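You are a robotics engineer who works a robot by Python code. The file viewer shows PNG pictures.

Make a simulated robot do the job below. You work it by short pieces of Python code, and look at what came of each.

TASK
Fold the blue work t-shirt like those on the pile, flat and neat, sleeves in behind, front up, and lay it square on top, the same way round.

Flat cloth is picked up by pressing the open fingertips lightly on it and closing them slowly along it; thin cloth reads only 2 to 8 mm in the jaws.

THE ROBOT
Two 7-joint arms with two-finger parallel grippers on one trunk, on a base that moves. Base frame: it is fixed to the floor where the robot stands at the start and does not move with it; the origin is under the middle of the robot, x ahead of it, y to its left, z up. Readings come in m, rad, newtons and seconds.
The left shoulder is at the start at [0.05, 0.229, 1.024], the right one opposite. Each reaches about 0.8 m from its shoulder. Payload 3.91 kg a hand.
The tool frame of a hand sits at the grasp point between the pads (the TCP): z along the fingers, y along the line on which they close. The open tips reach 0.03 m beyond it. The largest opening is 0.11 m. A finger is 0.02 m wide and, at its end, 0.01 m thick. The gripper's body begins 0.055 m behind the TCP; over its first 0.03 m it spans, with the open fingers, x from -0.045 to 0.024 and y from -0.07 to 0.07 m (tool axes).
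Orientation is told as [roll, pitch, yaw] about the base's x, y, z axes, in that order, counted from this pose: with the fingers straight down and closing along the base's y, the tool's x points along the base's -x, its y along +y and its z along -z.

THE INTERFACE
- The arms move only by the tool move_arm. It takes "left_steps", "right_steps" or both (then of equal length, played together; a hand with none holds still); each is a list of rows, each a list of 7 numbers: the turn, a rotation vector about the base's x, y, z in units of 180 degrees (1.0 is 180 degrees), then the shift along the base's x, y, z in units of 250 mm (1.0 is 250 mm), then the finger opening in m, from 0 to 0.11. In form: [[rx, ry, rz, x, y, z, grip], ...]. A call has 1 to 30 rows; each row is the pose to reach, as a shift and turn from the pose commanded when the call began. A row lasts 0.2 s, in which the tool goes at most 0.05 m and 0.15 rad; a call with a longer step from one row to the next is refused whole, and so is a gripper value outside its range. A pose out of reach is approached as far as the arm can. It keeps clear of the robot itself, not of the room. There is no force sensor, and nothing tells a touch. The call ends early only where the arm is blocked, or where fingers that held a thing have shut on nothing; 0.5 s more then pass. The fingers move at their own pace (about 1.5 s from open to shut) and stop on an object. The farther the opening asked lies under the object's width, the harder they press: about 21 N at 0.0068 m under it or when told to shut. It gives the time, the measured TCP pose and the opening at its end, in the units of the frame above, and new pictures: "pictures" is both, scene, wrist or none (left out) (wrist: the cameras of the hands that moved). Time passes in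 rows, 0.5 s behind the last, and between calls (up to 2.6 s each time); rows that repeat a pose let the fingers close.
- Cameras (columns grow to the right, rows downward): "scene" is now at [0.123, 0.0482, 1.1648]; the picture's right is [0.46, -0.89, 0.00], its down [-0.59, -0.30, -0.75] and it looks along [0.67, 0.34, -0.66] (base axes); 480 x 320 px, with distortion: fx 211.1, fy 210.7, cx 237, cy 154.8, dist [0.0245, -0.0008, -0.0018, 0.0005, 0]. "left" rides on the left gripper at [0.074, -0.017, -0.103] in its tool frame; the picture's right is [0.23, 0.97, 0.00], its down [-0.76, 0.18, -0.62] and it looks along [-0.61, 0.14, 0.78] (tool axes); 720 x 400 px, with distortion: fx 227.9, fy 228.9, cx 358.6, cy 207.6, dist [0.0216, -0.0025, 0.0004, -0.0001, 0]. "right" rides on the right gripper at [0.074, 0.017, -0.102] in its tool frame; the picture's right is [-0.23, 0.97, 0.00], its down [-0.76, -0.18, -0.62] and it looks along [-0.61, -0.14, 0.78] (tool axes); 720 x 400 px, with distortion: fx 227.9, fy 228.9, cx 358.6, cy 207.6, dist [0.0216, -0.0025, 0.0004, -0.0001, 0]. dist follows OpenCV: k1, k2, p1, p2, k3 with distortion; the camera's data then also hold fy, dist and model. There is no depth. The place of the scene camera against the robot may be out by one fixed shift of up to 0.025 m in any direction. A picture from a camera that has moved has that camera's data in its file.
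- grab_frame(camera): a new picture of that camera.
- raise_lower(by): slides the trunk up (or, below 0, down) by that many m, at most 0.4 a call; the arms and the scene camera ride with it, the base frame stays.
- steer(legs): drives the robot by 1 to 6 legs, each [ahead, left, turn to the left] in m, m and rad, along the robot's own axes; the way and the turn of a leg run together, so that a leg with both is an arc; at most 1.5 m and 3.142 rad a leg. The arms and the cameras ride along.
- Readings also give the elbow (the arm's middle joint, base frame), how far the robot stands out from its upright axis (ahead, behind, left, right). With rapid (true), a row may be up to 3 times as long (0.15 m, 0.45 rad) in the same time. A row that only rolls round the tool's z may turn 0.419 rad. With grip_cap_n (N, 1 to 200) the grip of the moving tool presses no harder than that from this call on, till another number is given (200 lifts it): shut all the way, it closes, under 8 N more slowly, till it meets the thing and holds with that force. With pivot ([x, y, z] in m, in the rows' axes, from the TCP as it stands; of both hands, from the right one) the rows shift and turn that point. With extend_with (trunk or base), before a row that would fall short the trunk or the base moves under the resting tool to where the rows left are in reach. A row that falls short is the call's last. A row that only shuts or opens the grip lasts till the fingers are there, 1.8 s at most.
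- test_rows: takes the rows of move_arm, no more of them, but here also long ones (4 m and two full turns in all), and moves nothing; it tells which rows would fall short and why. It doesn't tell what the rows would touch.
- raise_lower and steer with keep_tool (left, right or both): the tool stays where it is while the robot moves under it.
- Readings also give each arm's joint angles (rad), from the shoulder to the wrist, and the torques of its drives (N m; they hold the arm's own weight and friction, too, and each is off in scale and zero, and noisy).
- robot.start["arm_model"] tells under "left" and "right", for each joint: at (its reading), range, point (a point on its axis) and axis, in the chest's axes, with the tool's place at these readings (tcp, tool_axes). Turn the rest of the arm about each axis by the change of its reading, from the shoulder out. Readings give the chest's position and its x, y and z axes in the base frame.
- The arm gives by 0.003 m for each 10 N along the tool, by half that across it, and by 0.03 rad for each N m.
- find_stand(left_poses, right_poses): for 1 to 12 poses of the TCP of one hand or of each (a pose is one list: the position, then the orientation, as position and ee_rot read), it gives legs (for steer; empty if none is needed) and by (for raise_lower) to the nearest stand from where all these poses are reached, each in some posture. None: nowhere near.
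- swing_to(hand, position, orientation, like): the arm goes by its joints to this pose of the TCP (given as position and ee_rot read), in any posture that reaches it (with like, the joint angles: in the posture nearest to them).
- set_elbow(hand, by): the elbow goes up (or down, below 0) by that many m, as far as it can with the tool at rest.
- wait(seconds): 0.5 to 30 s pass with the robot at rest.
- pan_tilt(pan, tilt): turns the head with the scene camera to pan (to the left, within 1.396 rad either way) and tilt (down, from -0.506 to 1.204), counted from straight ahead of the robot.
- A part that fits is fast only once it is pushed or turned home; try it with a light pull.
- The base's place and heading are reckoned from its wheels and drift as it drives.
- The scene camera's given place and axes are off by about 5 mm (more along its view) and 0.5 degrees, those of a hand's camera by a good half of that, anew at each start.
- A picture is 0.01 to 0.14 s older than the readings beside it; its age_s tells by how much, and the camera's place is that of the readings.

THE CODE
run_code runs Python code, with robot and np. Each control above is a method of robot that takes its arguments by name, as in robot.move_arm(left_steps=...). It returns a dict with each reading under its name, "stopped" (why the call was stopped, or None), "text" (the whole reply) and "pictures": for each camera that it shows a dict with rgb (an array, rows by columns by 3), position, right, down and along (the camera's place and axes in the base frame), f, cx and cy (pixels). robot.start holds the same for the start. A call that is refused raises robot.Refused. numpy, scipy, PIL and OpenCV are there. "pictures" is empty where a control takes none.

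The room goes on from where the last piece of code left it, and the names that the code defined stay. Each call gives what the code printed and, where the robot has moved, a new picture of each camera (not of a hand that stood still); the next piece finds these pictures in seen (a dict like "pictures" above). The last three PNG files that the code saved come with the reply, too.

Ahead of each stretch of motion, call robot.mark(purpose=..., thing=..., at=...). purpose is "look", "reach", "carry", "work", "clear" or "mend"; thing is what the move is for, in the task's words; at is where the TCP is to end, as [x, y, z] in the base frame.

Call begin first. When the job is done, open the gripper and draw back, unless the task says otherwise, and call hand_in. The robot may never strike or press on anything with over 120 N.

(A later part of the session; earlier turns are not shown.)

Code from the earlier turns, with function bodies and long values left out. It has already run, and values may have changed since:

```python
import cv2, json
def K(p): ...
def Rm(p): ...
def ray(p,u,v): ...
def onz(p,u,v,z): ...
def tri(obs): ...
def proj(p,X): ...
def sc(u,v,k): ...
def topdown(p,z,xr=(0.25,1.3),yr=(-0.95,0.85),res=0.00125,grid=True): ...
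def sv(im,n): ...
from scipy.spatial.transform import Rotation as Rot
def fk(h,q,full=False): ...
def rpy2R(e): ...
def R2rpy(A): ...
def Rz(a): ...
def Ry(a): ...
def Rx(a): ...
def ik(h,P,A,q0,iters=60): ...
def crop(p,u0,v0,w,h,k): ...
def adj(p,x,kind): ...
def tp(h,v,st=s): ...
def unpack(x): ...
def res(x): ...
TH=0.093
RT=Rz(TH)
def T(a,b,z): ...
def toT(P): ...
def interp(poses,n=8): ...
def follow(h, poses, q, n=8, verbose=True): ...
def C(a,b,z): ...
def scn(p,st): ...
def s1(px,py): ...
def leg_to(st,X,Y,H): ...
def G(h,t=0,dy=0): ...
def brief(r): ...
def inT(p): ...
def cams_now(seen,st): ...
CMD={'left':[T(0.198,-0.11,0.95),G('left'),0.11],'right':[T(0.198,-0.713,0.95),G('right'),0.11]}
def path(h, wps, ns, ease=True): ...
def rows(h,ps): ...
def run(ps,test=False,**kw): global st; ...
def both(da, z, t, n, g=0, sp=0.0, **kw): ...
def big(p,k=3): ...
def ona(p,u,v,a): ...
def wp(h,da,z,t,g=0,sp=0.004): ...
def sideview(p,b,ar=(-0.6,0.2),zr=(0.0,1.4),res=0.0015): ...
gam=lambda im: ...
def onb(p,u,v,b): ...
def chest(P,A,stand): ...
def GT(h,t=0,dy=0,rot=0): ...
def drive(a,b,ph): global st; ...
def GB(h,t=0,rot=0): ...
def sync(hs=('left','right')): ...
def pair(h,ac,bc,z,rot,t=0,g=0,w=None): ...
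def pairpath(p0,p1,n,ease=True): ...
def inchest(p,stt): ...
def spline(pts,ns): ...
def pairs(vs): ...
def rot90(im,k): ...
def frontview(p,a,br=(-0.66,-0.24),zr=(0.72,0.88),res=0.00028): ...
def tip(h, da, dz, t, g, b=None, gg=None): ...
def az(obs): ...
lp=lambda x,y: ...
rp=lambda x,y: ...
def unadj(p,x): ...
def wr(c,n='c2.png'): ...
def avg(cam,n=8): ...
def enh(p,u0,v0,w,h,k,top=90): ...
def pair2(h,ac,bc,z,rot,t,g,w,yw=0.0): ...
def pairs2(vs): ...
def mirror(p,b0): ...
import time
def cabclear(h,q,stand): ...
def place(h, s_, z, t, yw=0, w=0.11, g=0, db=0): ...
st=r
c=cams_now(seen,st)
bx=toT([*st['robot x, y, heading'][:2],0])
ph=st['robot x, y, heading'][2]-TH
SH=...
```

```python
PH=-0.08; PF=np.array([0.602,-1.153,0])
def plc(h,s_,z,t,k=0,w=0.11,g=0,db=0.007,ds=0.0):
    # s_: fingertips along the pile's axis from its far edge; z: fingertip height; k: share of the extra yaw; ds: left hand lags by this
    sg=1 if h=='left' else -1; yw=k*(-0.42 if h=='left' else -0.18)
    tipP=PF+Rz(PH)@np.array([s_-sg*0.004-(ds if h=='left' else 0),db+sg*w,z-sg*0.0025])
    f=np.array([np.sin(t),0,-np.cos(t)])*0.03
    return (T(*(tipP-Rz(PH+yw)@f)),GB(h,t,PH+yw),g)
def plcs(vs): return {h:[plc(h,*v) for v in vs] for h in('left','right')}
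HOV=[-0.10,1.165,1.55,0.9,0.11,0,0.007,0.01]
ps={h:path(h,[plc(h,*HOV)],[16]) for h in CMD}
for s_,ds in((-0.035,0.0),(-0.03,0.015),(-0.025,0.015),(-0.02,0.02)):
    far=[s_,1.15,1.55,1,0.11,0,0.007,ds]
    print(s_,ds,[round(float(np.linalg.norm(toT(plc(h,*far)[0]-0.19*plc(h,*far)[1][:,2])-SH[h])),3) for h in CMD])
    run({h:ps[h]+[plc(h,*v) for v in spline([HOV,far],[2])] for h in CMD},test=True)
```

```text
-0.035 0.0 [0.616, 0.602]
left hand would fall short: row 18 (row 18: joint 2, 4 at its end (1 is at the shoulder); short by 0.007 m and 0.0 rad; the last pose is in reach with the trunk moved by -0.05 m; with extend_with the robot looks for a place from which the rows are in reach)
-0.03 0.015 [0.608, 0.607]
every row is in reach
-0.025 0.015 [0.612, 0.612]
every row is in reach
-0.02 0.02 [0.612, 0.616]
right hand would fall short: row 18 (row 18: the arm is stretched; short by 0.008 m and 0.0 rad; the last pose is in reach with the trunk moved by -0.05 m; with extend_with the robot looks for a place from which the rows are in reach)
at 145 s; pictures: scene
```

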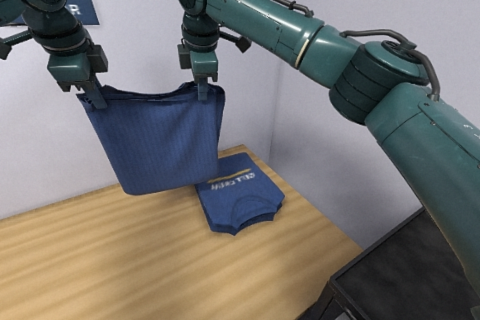

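```python
FAR=[-0.04,1.15,1.55,1,0.11,0,0.007,0.012]
LAY=[[-0.045,1.105,1.52,0.95,0.11,0,0.007,0.012],[-0.12,1.03,1.35,0.6,0.11,0,0.007,0.006],[-0.21,0.945,1.15,0.25,0.11,0,0.007,0],[-0.285,0.875,0.95,0,0.108,0,0.007,0],[-0.34,0.91,0.95,0,0.108,0,0.007,0]]
allv=[HOV,FAR]+LAY
run(plcs(allv),test=True)
stand=(bx[0],bx[1],ph,st['chest position'][2])
for h in CMD:
    q=np.array(st[h+'_joint angles']); prev=fk(h,q); print(h)
    for v_ in allv:
        P_,A_,_=plc(h,*v_); nx=chest(toT(P_),RT.T@A_,stand); q,w__,m=follow(h,[prev,nx],q,10,False); prev=nx
        d,el=cabclear(h,q,stand); print('  ',np.round(q,2),'err %.3f'%w__,'clear %.3f'%d,np.round(el,2))
```

```text
every row is in reach
left
   [ 1.34 -0.   -1.48  1.   -0.26 -0.77  0.05] err 0.000 clear 0.392 [ 0.18 -0.65  1.19]
   [ 1.32 -0.19 -1.33  0.48 -0.52 -0.39  0.18] err 0.000 clear 0.413 [ 0.16 -0.71  1.18]
   [ 1.26 -0.24 -1.31  0.37 -0.68 -0.38  0.3 ] err 0.000 clear 0.389 [ 0.15 -0.72  1.17]
   [ 1.1  -0.15 -1.32  0.79 -0.36 -0.81 -0.06] err 0.000 clear 0.327 [ 0.14 -0.69  1.12]
   [ 0.95 -0.2  -1.35  0.92 -0.28 -1.13 -0.07] err 0.000 clear 0.238 [ 0.11 -0.7   1.08]
   [ 0.83 -0.26 -1.38  0.92 -0.19 -1.29 -0.02] err 0.000 clear 0.174 [ 0.08 -0.71  1.06]
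   [ 0.78 -0.21 -1.38  1.22 -0.22 -1.53 -0.06] err 0.000 clear 0.136 [ 0.08 -0.7   1.04]
right
   [ 1.2   0.63 -1.14  1.12 -0.21 -0.43 -0.15] err 0.000 clear 0.191 [-0.01 -1.23  1.17]
   [ 1.25  0.31 -0.95  0.56 -0.5  -0.18 -0.1 ] err 0.000 clear 0.206 [ 0.05 -1.15  1.17]
   [ 1.16  0.27 -0.77  0.51 -0.74 -0.12 -0.03] err 0.000 clear 0.184 [ 0.05 -1.14  1.15]
   [ 1.06  0.63 -1.18  1.05 -0.13 -0.33 -0.2 ] err 0.000 clear 0.153 [-0.03 -1.23  1.13]
   [ 0.92  0.85 -1.25  1.35  0.08 -0.38 -0.33] err 0.000 clear 0.122 [-0.09 -1.27  1.13]
   [ 0.81  0.97 -1.3   1.49  0.29 -0.41 -0.5 ] err 0.000 clear 0.092 [-0.13 -1.28  1.13]
   [ 0.66  1.16 -1.15  1.78  0.28 -0.5  -0.49] err 0.000 clear 0.099 [-0.19 -1.3   1.15]
at 145 s; pictures: scene
```

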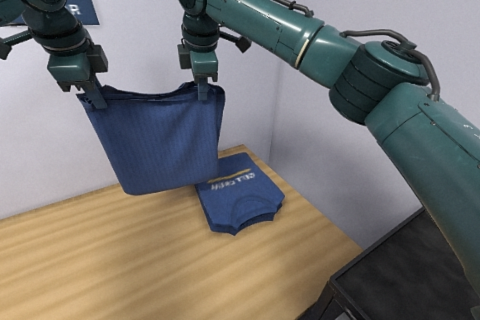

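```python
robot.mark(purpose='carry',thing='the folded t-shirt',at=plc('left',*HOV)[0].tolist())
ps={h:path(h,[plc(h,*HOV)],[18]) for h in CMD}
r=run(ps,pictures='both')
c=cams_now(r['pictures'],r); cQ=c
sv(gam(crop(c['scene'],150,30,200,220,5)),'s1.png')
```

```text
t 149.2 stopped None base [0.2412, -0.1566, -0.14] chest z 1.2538 out [0.8, 0.3, 0.3, 0.47]
  left T [ 0.4706 -1.0145  1.1631] rpy [1.55, 0.003, -1.935] w 0.009 q [1.412, -0.007, -1.607, 0.99, -0.201, -0.784, 0.141] tq [19.35, -0.76, 3.73, 0.46, -1.03, -0.28, -0.05]
  right T [ 0.4686 -1.241   1.1681] rpy [-1.551, 0.002, 1.431] w 0.0088 q [1.225, 0.653, -1.204, 1.124, -0.232, -0.421, -0.079] tq [15.96, 3.58, 5.39, 0.77, -0.34, -0.27, -0.23]
  err left [-0.0002 -0.0005 -0.    ]
  err right [-0.0004 -0.0002 -0.    ]
at 149 s; pictures: scene, right, left, s1.png
```

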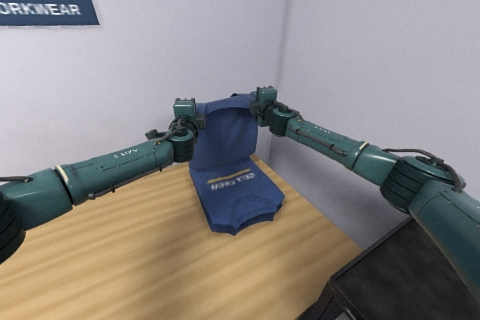

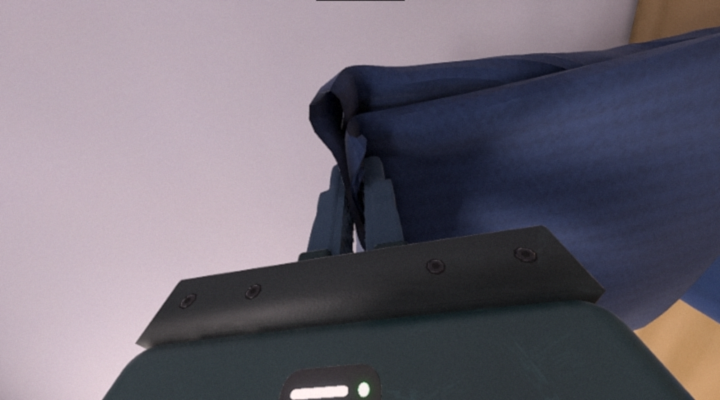

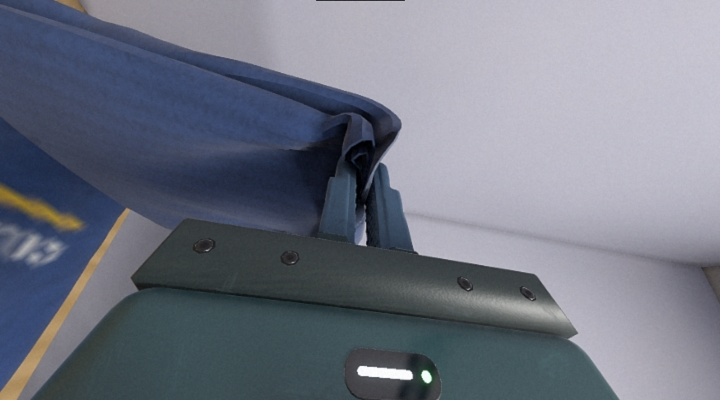

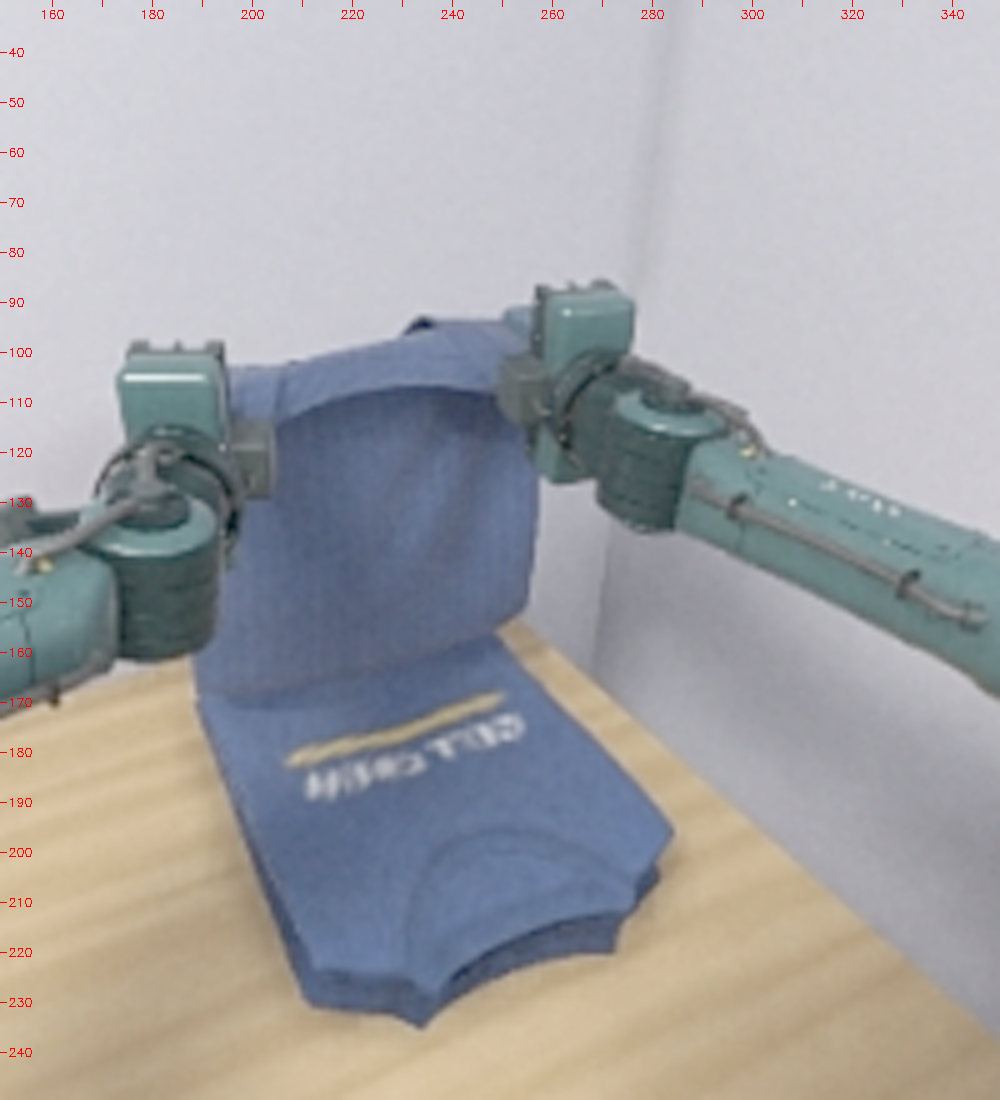

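```python
c=cams_now(seen,st); cQ=c
sv(gam(np.hstack([crop(c['left'],60,150,140,100,6),crop(c['right'],580,250,140,100,6)])),'c2.png')
sv(gam(crop(c['scene'],175,135,100,55,14)),'c1.png')
for z in(0.88,0.90,0.92): print(z,onz(c['scene'],189,168,z),onz(c['scene'],255,151,z),onz(c['left'],135,212,z),onz(c['right'],640,328,z))
for h in('left','right'): print(h,toT(tp(h,(0,0,0.03),st)))
```

```text
0.88 [ 0.5751 -1.0119  0.88  ] [ 0.5453 -1.3099  0.88  ] [ 0.509  -1.2612  0.88  ] [ 0.5617 -0.9642  0.88  ]
0.9 [ 0.5503 -1.0057  0.9   ] [ 0.5217 -1.2926  0.9   ] [ 0.5015 -1.2345  0.9   ] [ 0.5463 -0.988   0.9   ]
0.92 [ 0.5256 -0.9995  0.92  ] [ 0.498  -1.2753  0.92  ] [ 0.4941 -1.2077  0.92  ] [ 0.5309 -1.0118  0.92  ]
left [ 0.4975 -1.0277  1.1625]
right [ 0.4978 -1.2479  1.1675]
at 149 s; pictures: c2.png, c1.png
```

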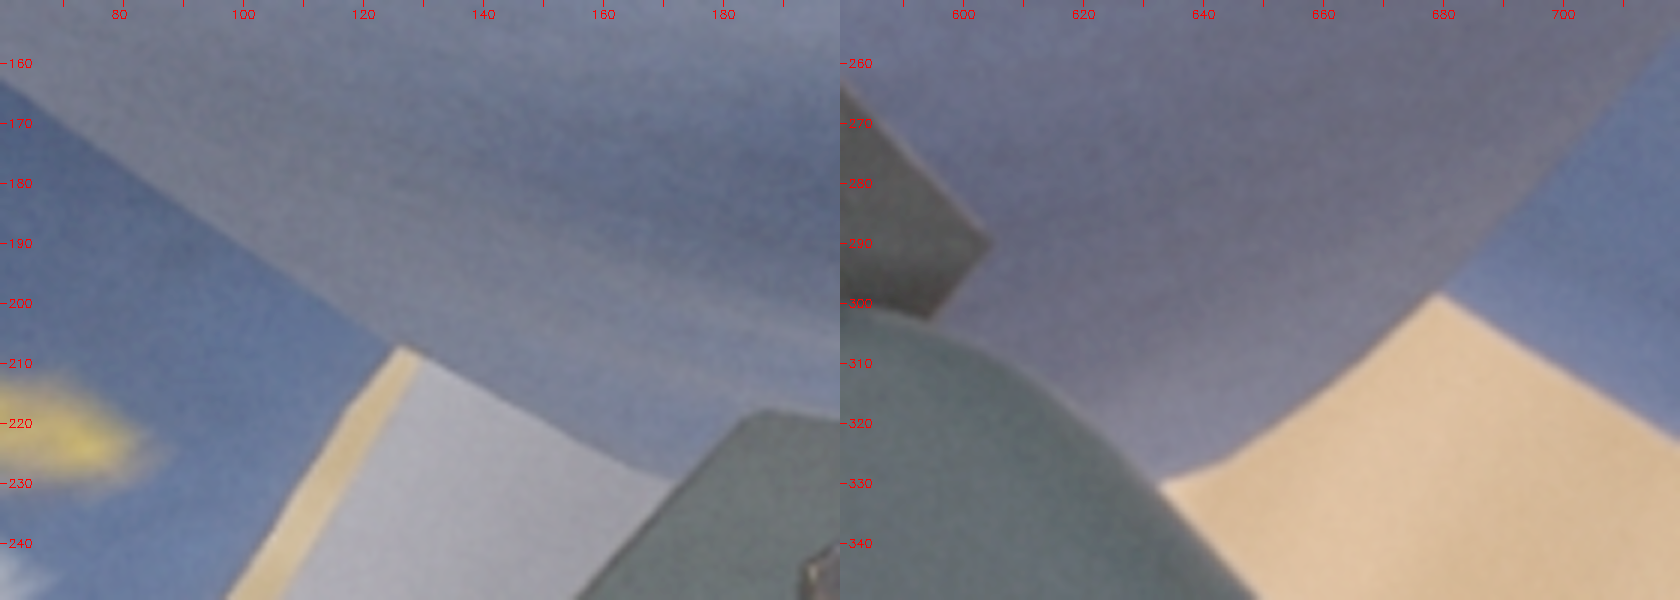

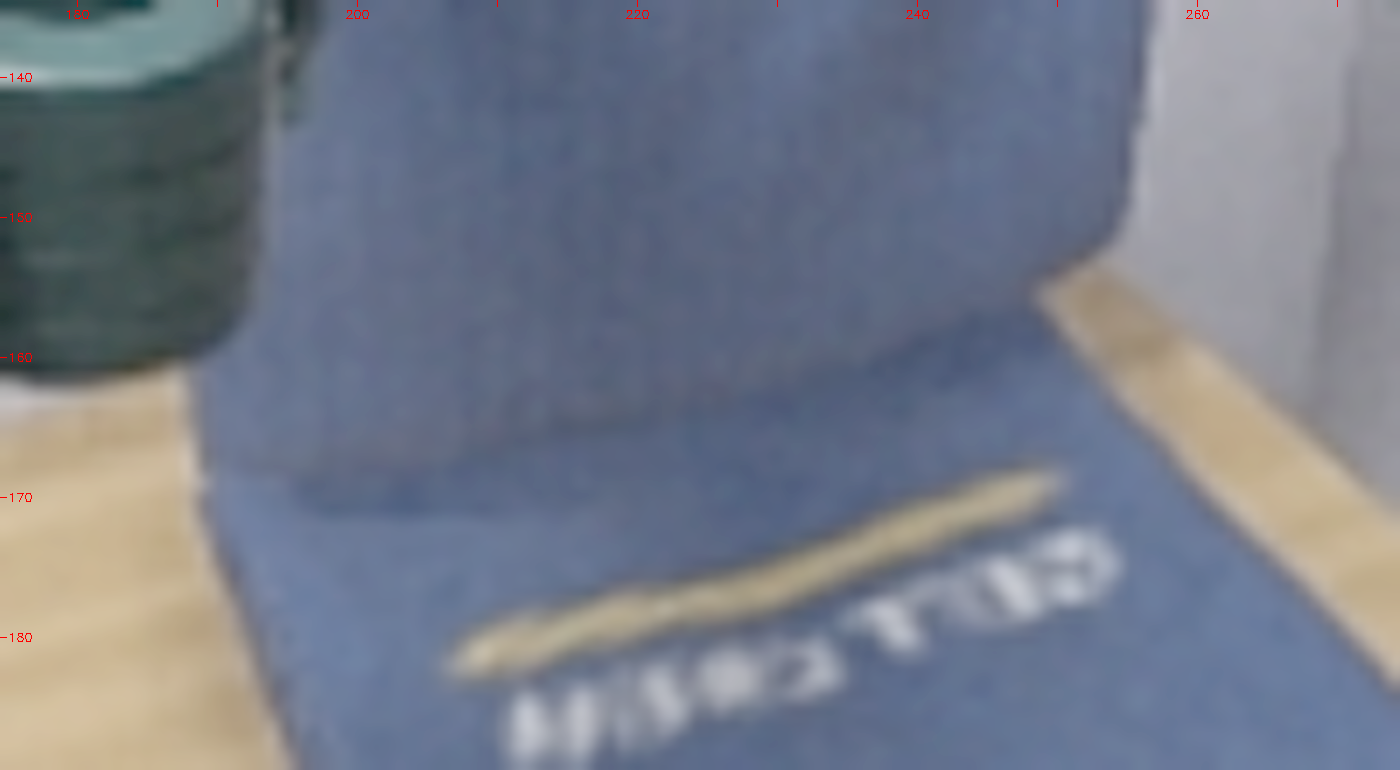

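```python
def V(s_,z,t,k,ds,w=0.11,g=0): return [s_,z,t,k,w,g,0.007,ds]
v=[V(-0.09,1.153,1.55,0.93,0.011),V(-0.063,1.141,1.54,0.97,0.013),V(-0.035,1.133,1.5,1,0.016),V(-0.039,1.098,1.44,1,0.016),V(-0.054,1.075,1.42,0.93,0.013),V(-0.078,1.055,1.4,0.82,0.01),V(-0.10,1.04,1.37,0.72,0.008)]
print([[round(float(np.linalg.norm(toT(plc(h,*x_)[0]-0.19*plc(h,*x_)[1][:,2])-SH[h])),3) for h in CMD] for x_ in v])
ps=plcs(v); a_={h+'_steps':rows(h,p) for h,p in ps.items()}; tx=robot.test_rows(**a_)['text']; print(tx)
if 'every row' in tx:
    robot.mark(purpose='carry',thing='the folded t-shirt',at=plc('left',*v[-1])[0].tolist())
    r=run(ps,pictures='both'); PP=v[-1]
    c=cams_now(r['pictures'],r)
    sv(gam(crop(c['scene'],160,100,150,145,7)),'s1.png')
```

```text
[[0.563, 0.549], [0.584, 0.577], [0.605, 0.604], [0.607, 0.605], [0.603, 0.596], [0.594, 0.579], [0.585, 0.562]]
every row is in reach
t 151.3 stopped None base [0.2412, -0.1566, -0.14] chest z 1.2538 out [0.8, 0.3, 0.3, 0.45]
  left T [ 0.472  -1.0165  1.0427] rpy [1.372, 0.009, -1.862] w 0.0087 q [1.262, -0.15, -1.658, 0.712, -0.161, -0.73, 0.152] tq [19.03, -1.9, 2.71, 0.52, -0.93, -0.12, -0.02]
  right T [ 0.4682 -1.2413  1.0489] rpy [-1.37, 0.0, 1.459] w 0.0087 q [1.129, 0.583, -1.265, 0.948, -0.202, -0.307, -0.068] tq [15.64, 2.92, 4.07, 0.71, -0.19, -0.04, -0.2]
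  err left [-0.0004 -0.0001 -0.0008]
  err right [-0.0011  0.0005  0.0004]
at 151 s; pictures: scene, right, left, s1.png
```

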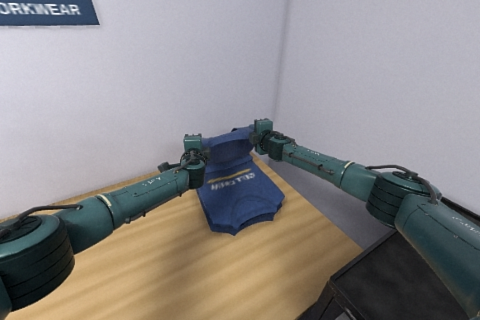

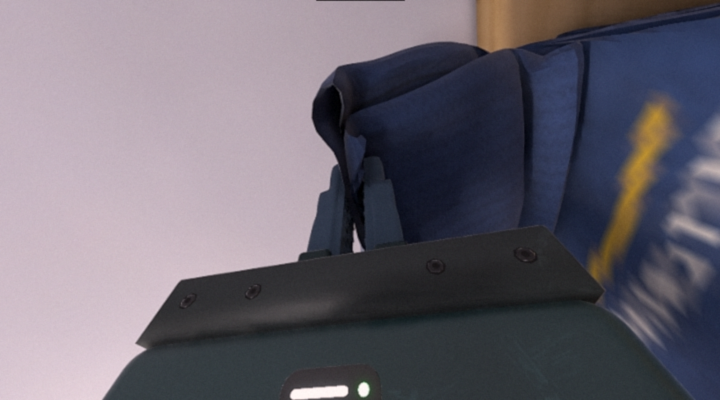

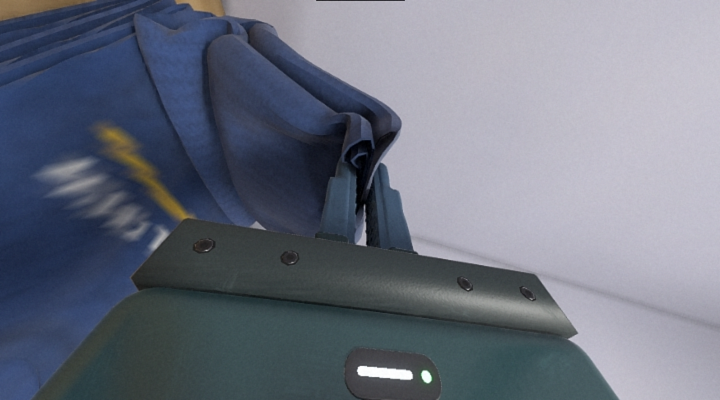

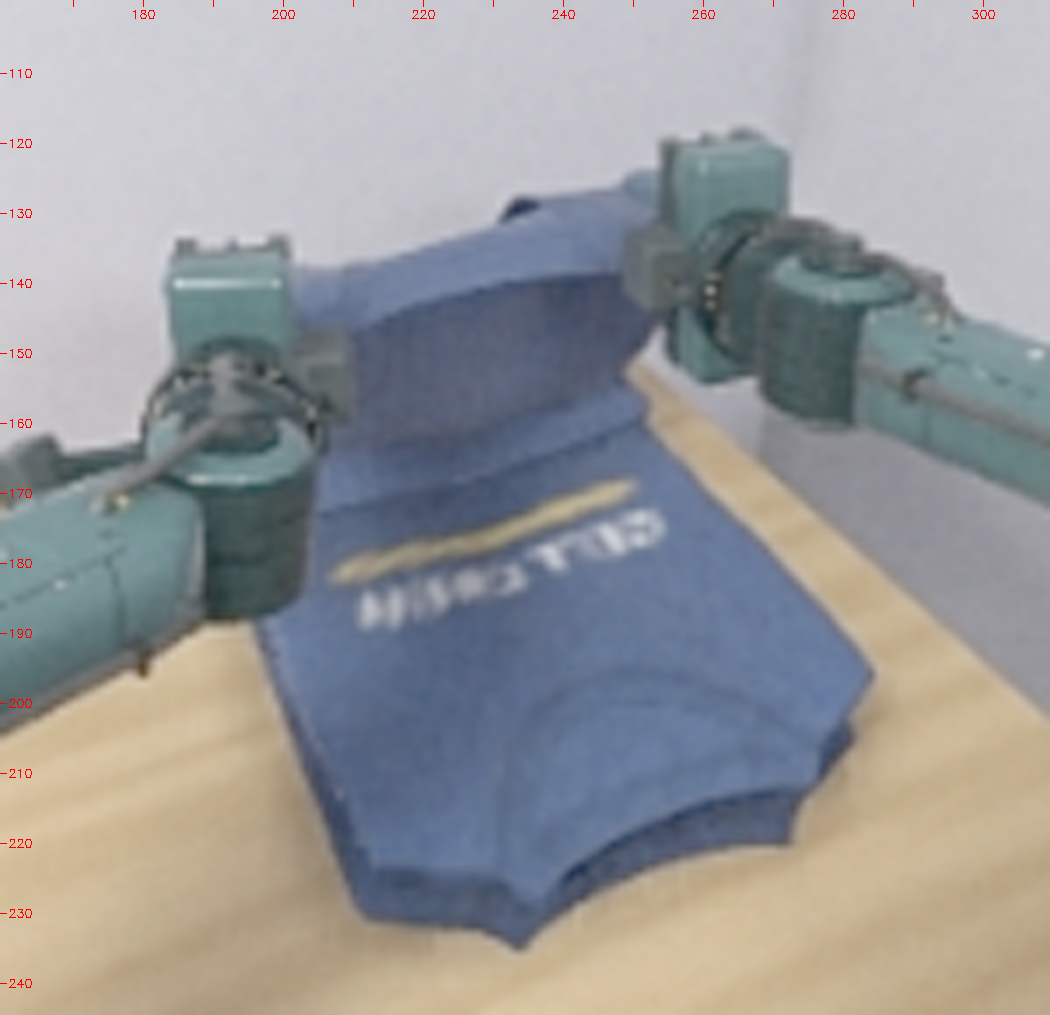

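```python
print('edge R',tri([(c['scene'],251.7,159.3),(c['right'],584,43)]),'edge L',onz(c['left'],135,15,0.862),onz(c['scene'],205,172.5,0.862))
print('bar',tri([(c['scene'],250.3,168.7),(c['right'],658,95)]),tri([(c['scene'],206.8,181.5),(c['left'],98,125)]))
sv(np.hstack([topdown(c[k],0.86,xr=(0.3,0.7),yr=(-1.37,-0.93),res=0.0008) for k in('scene','left','right')]),'t0.png')
```

```text
edge R (array([ 0.527 , -1.2801,  0.8583]), [0.0019, 0.0019]) edge L [ 0.5482 -1.0014  0.862 ] [ 0.5381 -1.0635  0.862 ]
bar (array([ 0.4816, -1.2428,  0.8524]), [0.0027, 0.0027]) (array([ 0.484 , -1.0457,  0.8591]), [0.0043, 0.0043])
at 151 s; pictures: t0.png
```

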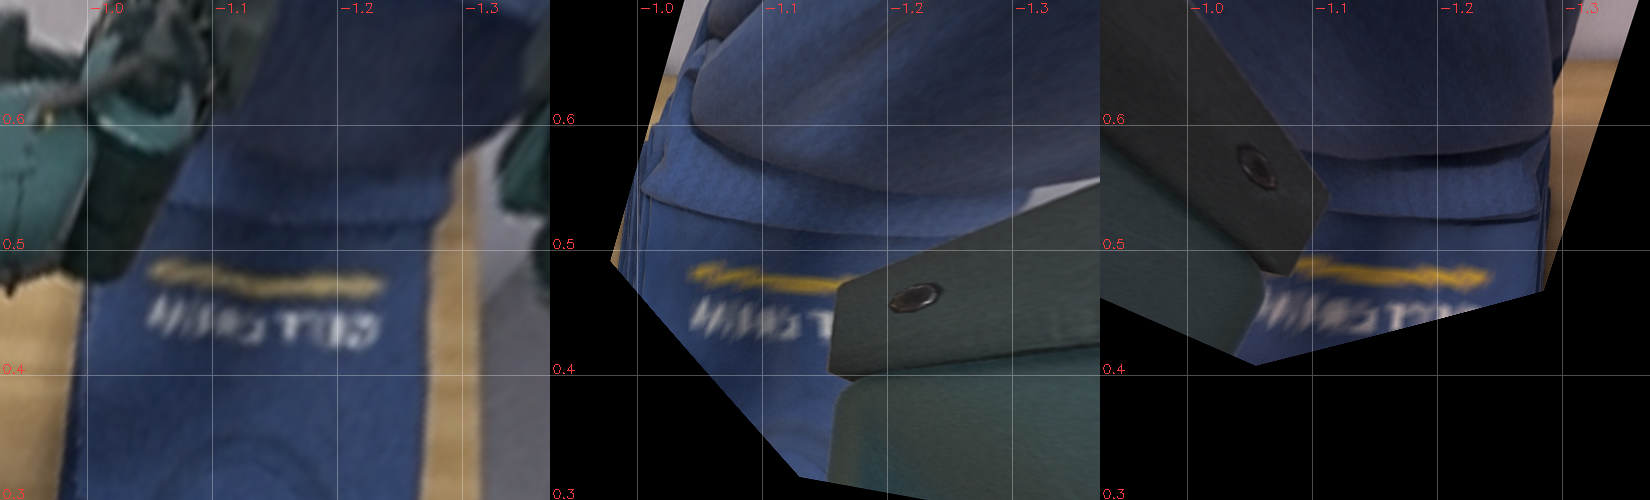

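```python
UP=V(-0.05,1.185,1.55,1,0.012)
v=spline([PP,V(-0.06,1.12,1.48,0.92,0.011),UP],[5,5])
robot.mark(purpose='mend',thing='the folded t-shirt',at=plc('left',*UP)[0].tolist())
r=run(plcs(v)); PP=UP; t_end=r['time']
fr=[]
for i in range(22):
    q=robot.grab_frame(camera='left'); p=q['pictures']['left']; fr.append((q['time']-p['age_s']-t_end+0.5,p))
print([round(f[0],2) for f in fr])
sv(np.vstack([np.hstack([cv2.putText(gam(fr[6*j+i][1]['rgb'][60:300,0:260]).copy(),'%.2f'%fr[6*j+i][0],(5,230),0,.6,(255,0,0),2) for i in range(6)]) for j in range(3)]),'c1.png')
```

```text
t 154.5 stopped None base [0.2412, -0.1566, -0.14] chest z 1.2538 out [0.84, 0.3, 0.3, 0.41]
  left T [ 0.5182 -1.0171  1.1825] rpy [1.557, 0.005, -1.974] w 0.009 q [1.442, -0.106, -1.569, 0.667, -0.225, -0.518, 0.154] tq [20.3, -0.21, 2.73, 0.47, -0.72, -0.33, -0.05]
  right T [ 0.5179 -1.2443  1.1884] rpy [-1.548, 0.0, 1.412] w 0.0088 q [1.353, 0.454, -1.258, 0.756, -0.206, -0.291, -0.082] tq [17.03, 2.29, 3.88, 0.9, -0.25, -0.2, -0.17]
  err left [-0.0011 -0.0004 -0.0006]
  err right [-0.001   0.      0.0003]
Traceback (most recent call last):
  File "code65", line 8, in <module>
    q=robot.grab_frame(camera='left'); p=q['pictures']['left']; fr.append((q['time']-p['age_s']-t_end+0.5,p))
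                                                                           ~^^^^^^^^
KeyError: 'time'
at 155 s; pictures: scene, right, left
```

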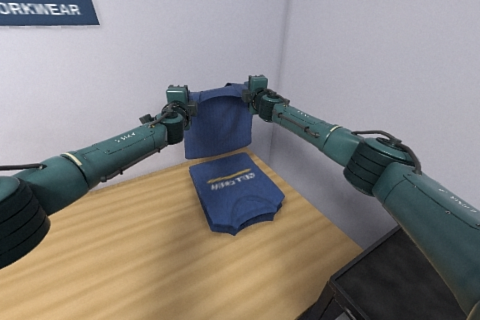

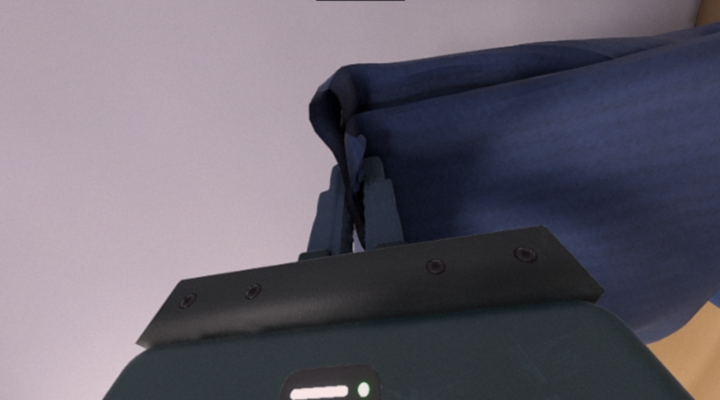

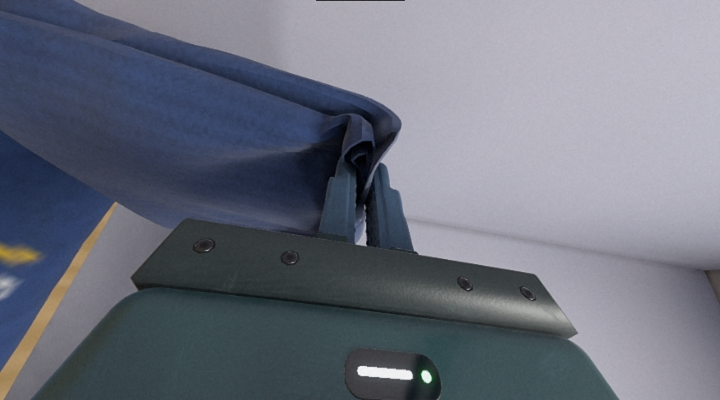

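```python
print({k:v for k,v in q.items() if k!='pictures'})
fr=[]; t0=time.time()
for i in range(18):
    f_={}
    for cam in('scene','left'):
        q=robot.grab_frame(camera=cam); f_[cam]=q['pictures'][cam]
    fr.append((time.time()-t0,f_))
print([round(f[0],2) for f in fr])
sv(np.vstack([np.hstack([cv2.putText(gam(fr[6*j+i][1]['left']['rgb'][60:300,0:260]).copy(),'%.2f'%fr[6*j+i][0],(5,230),0,.6,(255,0,0),2) for i in range(6)]) for j in range(3)]),'c1.png')
sv(np.vstack([np.hstack([cv2.resize(gam(fr[6*j+i][1]['scene']['rgb'][125:180,178:262]),None,fx=3,fy=3,interpolation=cv2.INTER_CUBIC) for i in range(6)]) for j in range(3)]),'c2.png')
```

```text
{'stopped': None, 'text': 'taken', 'taken': ''}
[2.66, 3.31, 3.78, 4.36, 6.18, 6.88, 7.62, 8.17, 9.31, 10.64, 11.78, 12.45, 13.07, 14.4, 15.11, 15.77, 16.32, 16.98]
at 155 s; pictures: c1.png, c2.png
```

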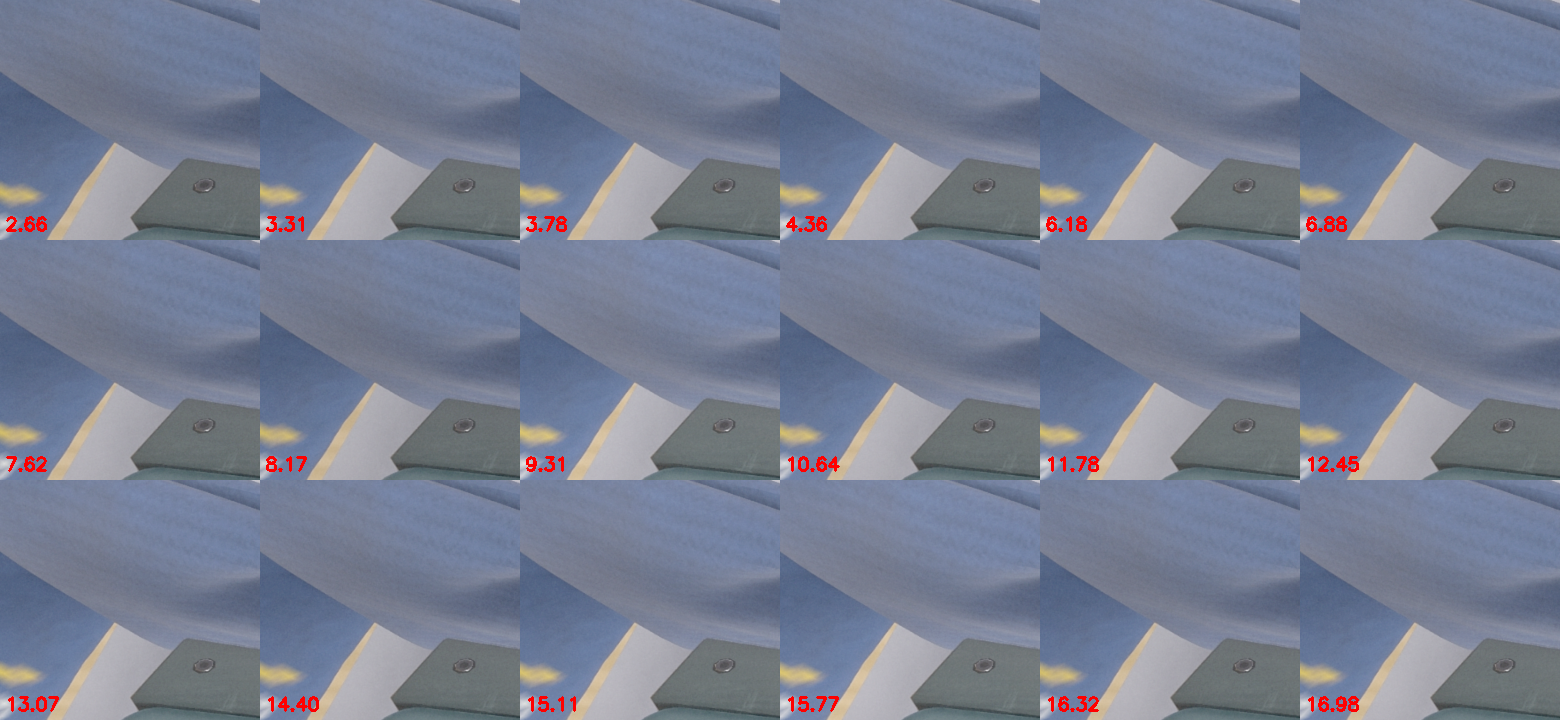

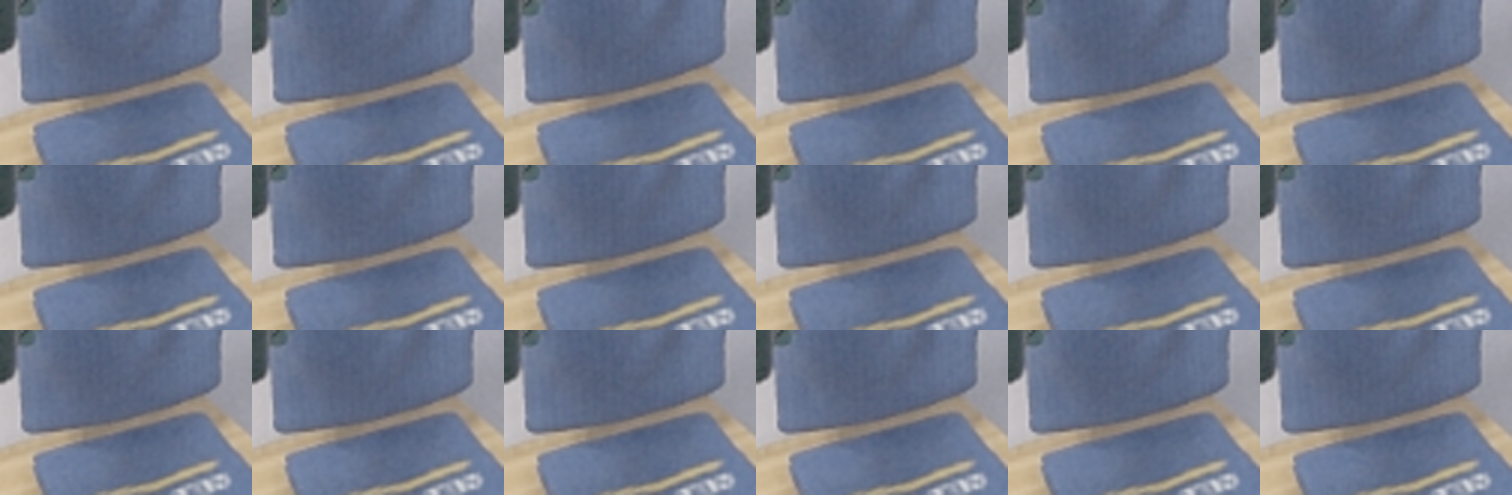

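```python
def edge3d(cs_,cl_):
    # lower edge in the scene picture: first row under the shirt that is no longer blue
    im=cs_['rgb'].astype(float); pts=[]
    for u in range(188,250,6):
        col=(im[135:170,u-1:u+2,2]-im[135:170,u-1:u+2,0]).mean(1); base=np.median(col[:4])
        k=np.argmax(col<base*0.45)
        if k>0: pts.append((u,135+k-1+(col[k-1]-base*0.45)/(col[k-1]-col[k])))
    return pts
def snap():
    o={}
    for cam in('scene','left','right'): o[cam]=robot.grab_frame(camera=cam)['pictures'][cam]
    return cams_now(o,st)
snaps=[snap()]; ts=[st['time']]
for i in range(4):
    st=robot.wait(seconds=0.5); ts.append(st['time']); snaps.append(snap())
for t_,c in zip(ts,snaps): print(t_,np.round([p[1] for p in edge3d(c['scene'],c['left'])],1))
c=snaps[-1]
im=gam(crop(c['left'],0,80,240,200,4)); im2=gam(crop(c['right'],560,180,160,200,4))
for z,col in((0.90,(255,0,0)),(0.915,(0,255,0)),(0.93,(255,255,0))):
    X=[onz(c['scene'],u,v_,z) for u,v_ in edge3d(c['scene'],c['left'])]; print(z,np.round(np.array(X)[:,:2].T,3))
    for (u,v_) in proj(c['left'],X): cv2.circle(im,(int((u+.5)*4),int((v_-80+.5)*4)),3,col,-1)
    for (u,v_) in proj(c['right'],X): cv2.circle(im2,(int((u-560+.5)*4),int((v_-180+.5)*4)),3,col,-1)
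sv(np.hstack([im,im2]),'c1.png')
sv(np.hstack([gam(k['left']['rgb'][60:300,0:260]) for k in snaps]),'c2.png')
```

```text
154.5 [158.2 157.5 156.6 156.  155.2 153.8 152.2 150.5 148.4 146.2 144.8]
155.4 [158.  157.4 156.5 155.8 155.  153.6 152.1 150.3 148.2 146.  144.5]
155.9 [158.1 157.4 156.6 155.9 155.  153.6 152.1 150.4 148.2 146.1 144.6]
156.4 [158.  157.3 156.5 155.8 154.9 153.6 152.1 150.4 148.2 146.  144.5]
156.9 [158.1 157.4 156.6 155.8 154.9 153.6 152.1 150.3 148.2 146.1 144.5]
0.9 [[ 0.614  0.606  0.6    0.593  0.586  0.582  0.58   0.579  0.581  0.582
   0.58 ]
 [-1.024 -1.047 -1.071 -1.095 -1.119 -1.145 -1.172 -1.201 -1.232 -1.264
  -1.294]]
0.915 [[ 0.594  0.586  0.58   0.573  0.566  0.563  0.56   0.56   0.561  0.563
   0.561]
 [-1.019 -1.041 -1.064 -1.087 -1.111 -1.136 -1.163 -1.191 -1.221 -1.251
  -1.281]]
0.93 [[ 0.573  0.566  0.56   0.553  0.547  0.543  0.541  0.54   0.542  0.543
   0.541]
 [-1.014 -1.035 -1.058 -1.08  -1.103 -1.128 -1.153 -1.18  -1.21  -1.239
  -1.268]]
at 157 s; pictures: scene, c1.png, c2.png
```

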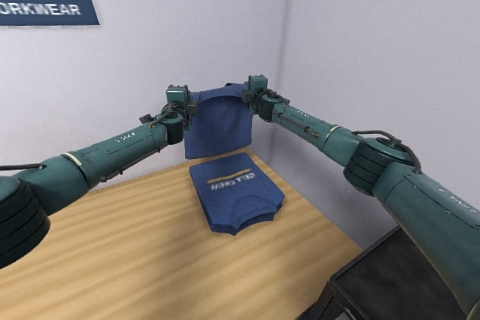

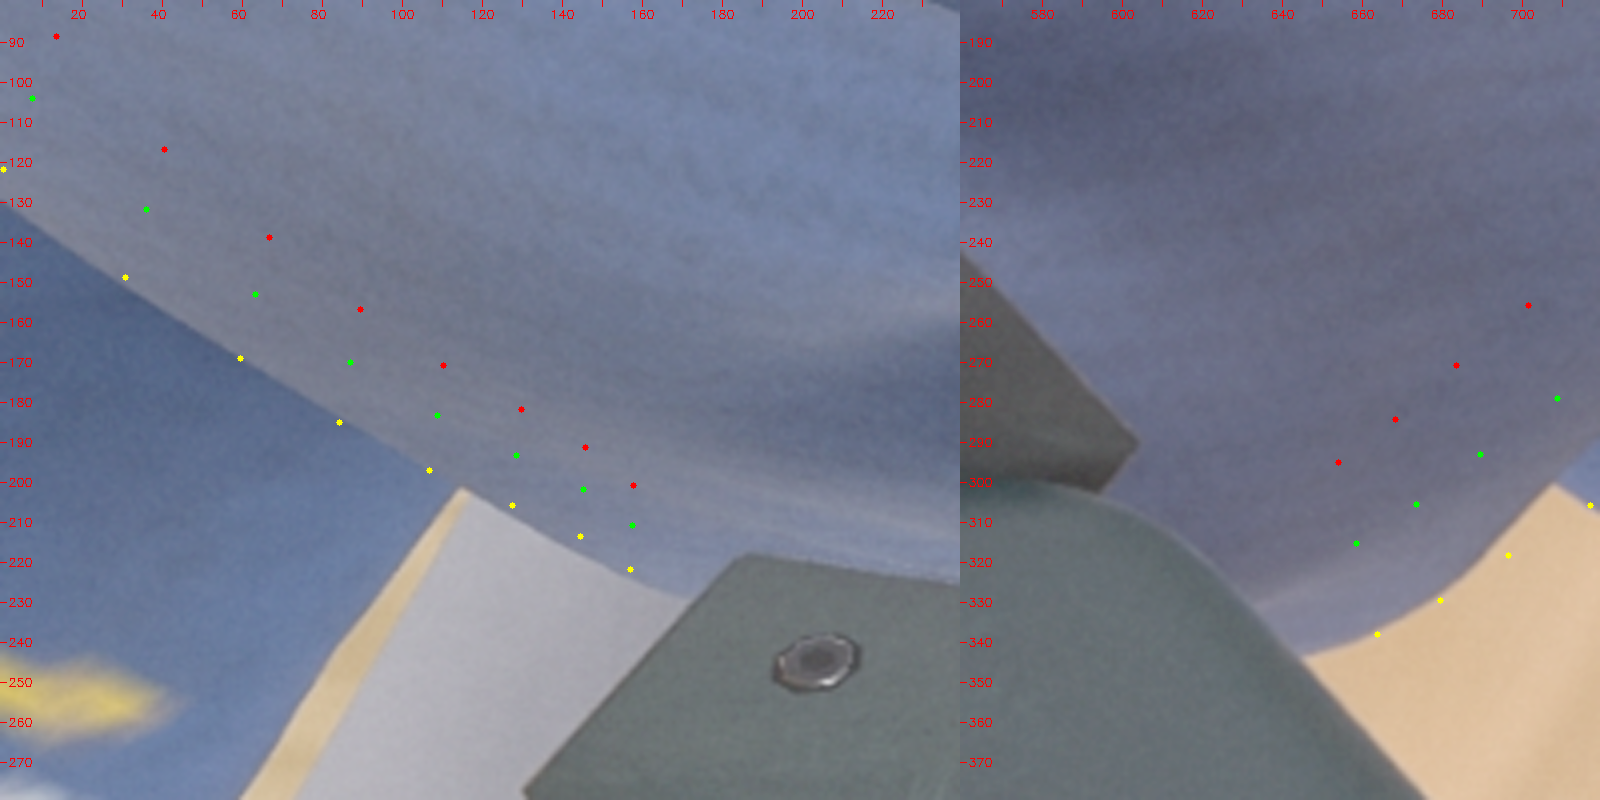

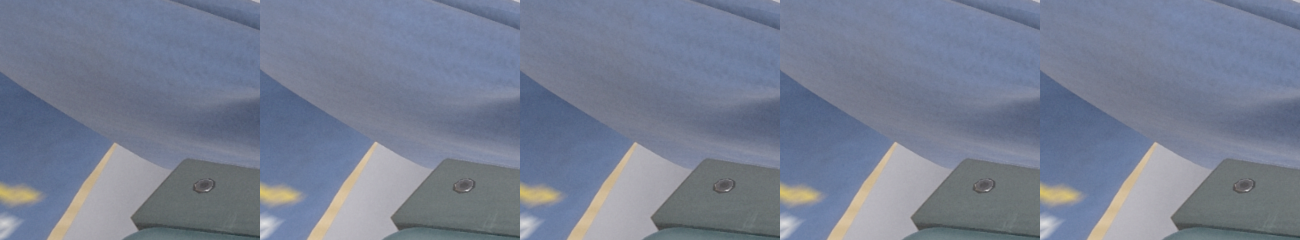

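```python
v=[V(-0.092,1.171,1.55,1,0.012),V(-0.135,1.159,1.55,1,0.012),V(-0.089,1.156,1.55,1,0.013),V(-0.042,1.156,1.55,1,0.014),V(-0.042,1.136,1.52,1,0.014),V(-0.055,1.092,1.45,0.95,0.013),V(-0.088,1.06,1.4,0.82,0.01),V(-0.122,1.031,1.35,0.68,0.008),V(-0.148,1.01,1.3,0.56,0.006)]
ps=plcs(v); a_={h+'_steps':rows(h,p) for h,p in ps.items()}; tx=robot.test_rows(**a_)['text']; print(tx)
for h in ps: print(np.round(np.linalg.norm(np.diff([CMD[h][0]]+[p[0] for p in ps[h]],axis=0),axis=1),4))
if 'every row' in tx:
    robot.mark(purpose='mend',thing='the folded t-shirt',at=plc('left',*v[-1])[0].tolist())
    r=run(ps,pictures='both'); PP=v[-1]
    c=cams_now(r['pictures'],r)
    sv(gam(crop(c['scene'],160,100,150,145,7)),'s1.png')
```

```text
every row is in reach
[0.0443 0.0446 0.0451 0.046  0.0191 0.0436 0.0431 0.0424 0.031 ]
[0.0443 0.0446 0.0461 0.047  0.0191 0.0438 0.0449 0.0436 0.0323]
t 159.6 stopped None base [0.2412, -0.1566, -0.14] chest z 1.2535 out [0.75, 0.3, 0.3, 0.49]
  left T [ 0.4252 -1.0145  1.0158] rpy [1.304, 0.004, -1.791] w 0.0087 q [1.204, -0.117, -1.642, 0.909, -0.115, -0.958, 0.106] tq [18.57, -2.03, 3.13, 1.06, -1.05, -0.09, -0.07]
  right T [ 0.421  -1.2394  1.0216] rpy [-1.3, -0.002, 1.485] w 0.0087 q [1.1, 0.745, -1.365, 1.19, -0.138, -0.379, -0.04] tq [13.37, 3.32, 5.34, 0.01, -0.33, -0.06, -0.17]
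  err left [-0.0011  0.0003  0.0003]
  err right [-0.0008 -0.0004  0.0011]
at 160 s; pictures: scene, right, left, s1.png
```

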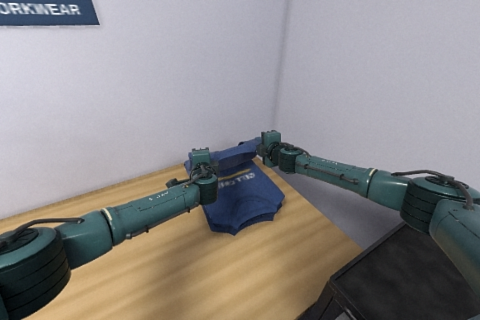

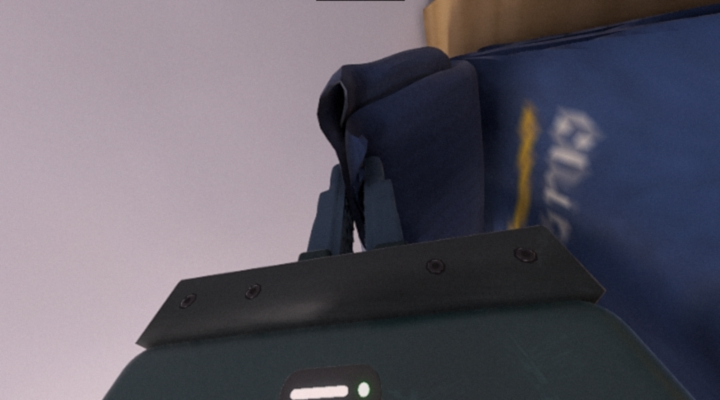

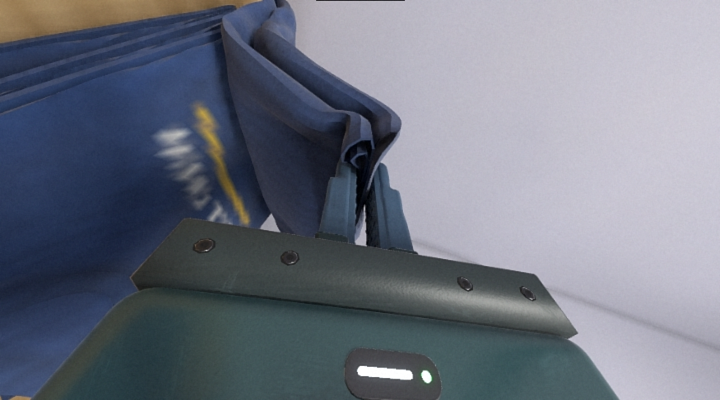

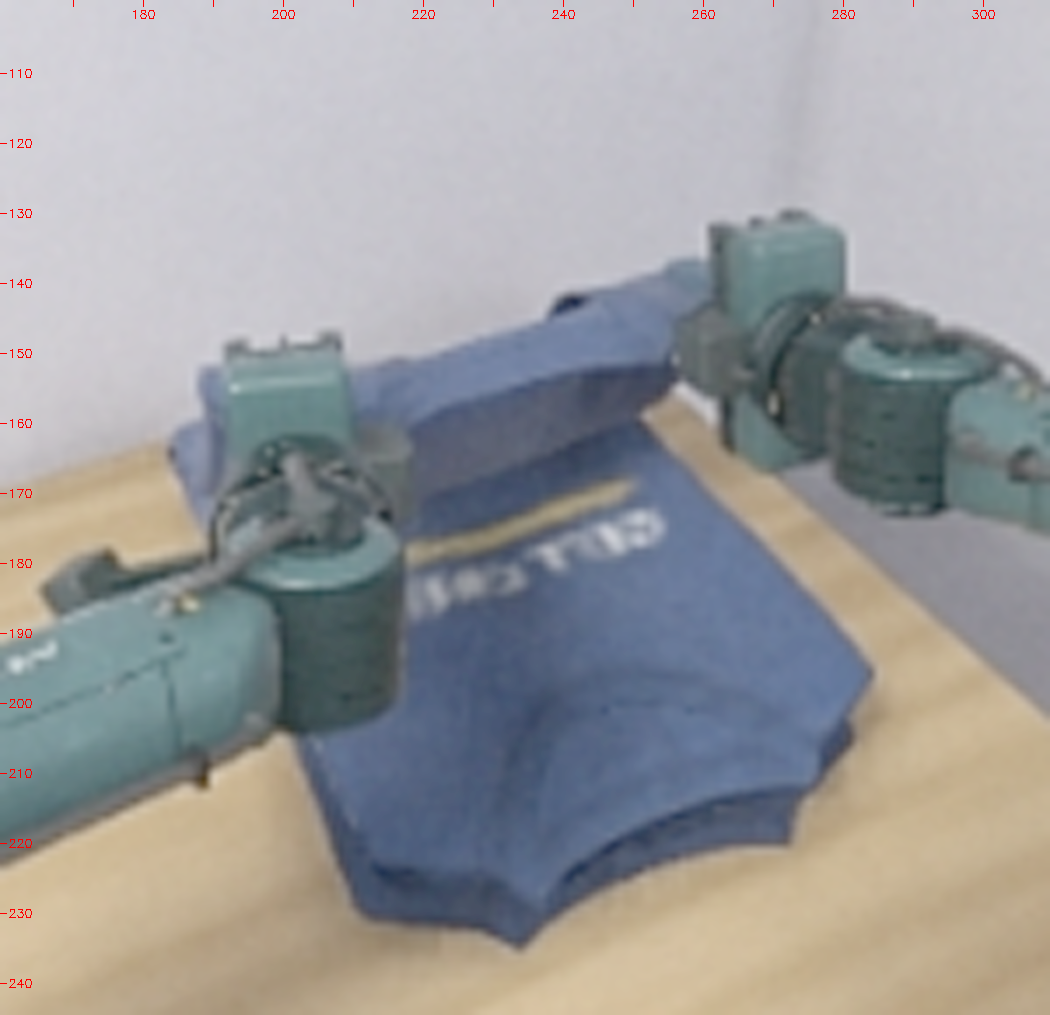

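```python
print('far-left corner',onz(c['scene'],183.7,162.3,0.87),tri([(c['scene'],183.7,162.3),(c['left'],285,0)]))
v=spline([PP,V(-0.21,0.95,1.15,0.25,0.003),V(-0.262,0.895,1.0,0,0)],[5,6])
robot.mark(purpose='carry',thing='the folded t-shirt',at=plc('left',*v[-1])[0].tolist())
run(plcs(v),test=True)
r=run(plcs(v),pictures='both'); PP=list(v[-1])
c=cams_now(r['pictures'],r)
stand=(bx[0],bx[1],ph,st['chest position'][2])
print('cabinet clearance',cabclear('right',st['right_joint angles'],stand))
sv(gam(crop(c['scene'],160,120,150,125,8)),'s1.png')
sv(np.hstack([topdown(c[k],0.875,xr=(0.15,0.7),yr=(-1.37,-0.93),res=0.0008) for k in('scene','left','right')]),'t0.png')
```

```text
far-left corner [ 0.6346 -1.0085  0.87  ] (array([ 0.6843, -1.021 ,  0.8312]), [0.0016, 0.0016])
every row is in reach
t 162.5 stopped None base [0.2412, -0.1566, -0.14] chest z 1.2537 out [0.64, 0.3, 0.3, 0.53]
  left T [ 0.3192 -1.0126  0.9083] rpy [1.003, 0.007, -1.56] w 0.0085 q [1.002, -0.257, -1.616, 0.895, 0.021, -1.281, 0.108] tq [15.69, -3.66, 2.74, 1.79, -0.93, -0.08, -0.05]
  right T [ 0.311  -1.2333  0.9144] rpy [-1.002, -0.005, 1.586] w 0.0085 q [1.079, 0.967, -1.63, 1.445, 0.086, -0.346, -0.122] tq [11.04, 4.56, 4.86, -0.07, -0.06, -0.16, -0.17]
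  err left [-0.0018  0.0005 -0.0004]
  err right [-0.0004 -0.0003  0.0007]
cabinet clearance (np.float64(0.12017735557132159), array([-0.1058, -1.2866,  1.1617]))
at 163 s; pictures: scene, right, left, s1.png, t0.png
```

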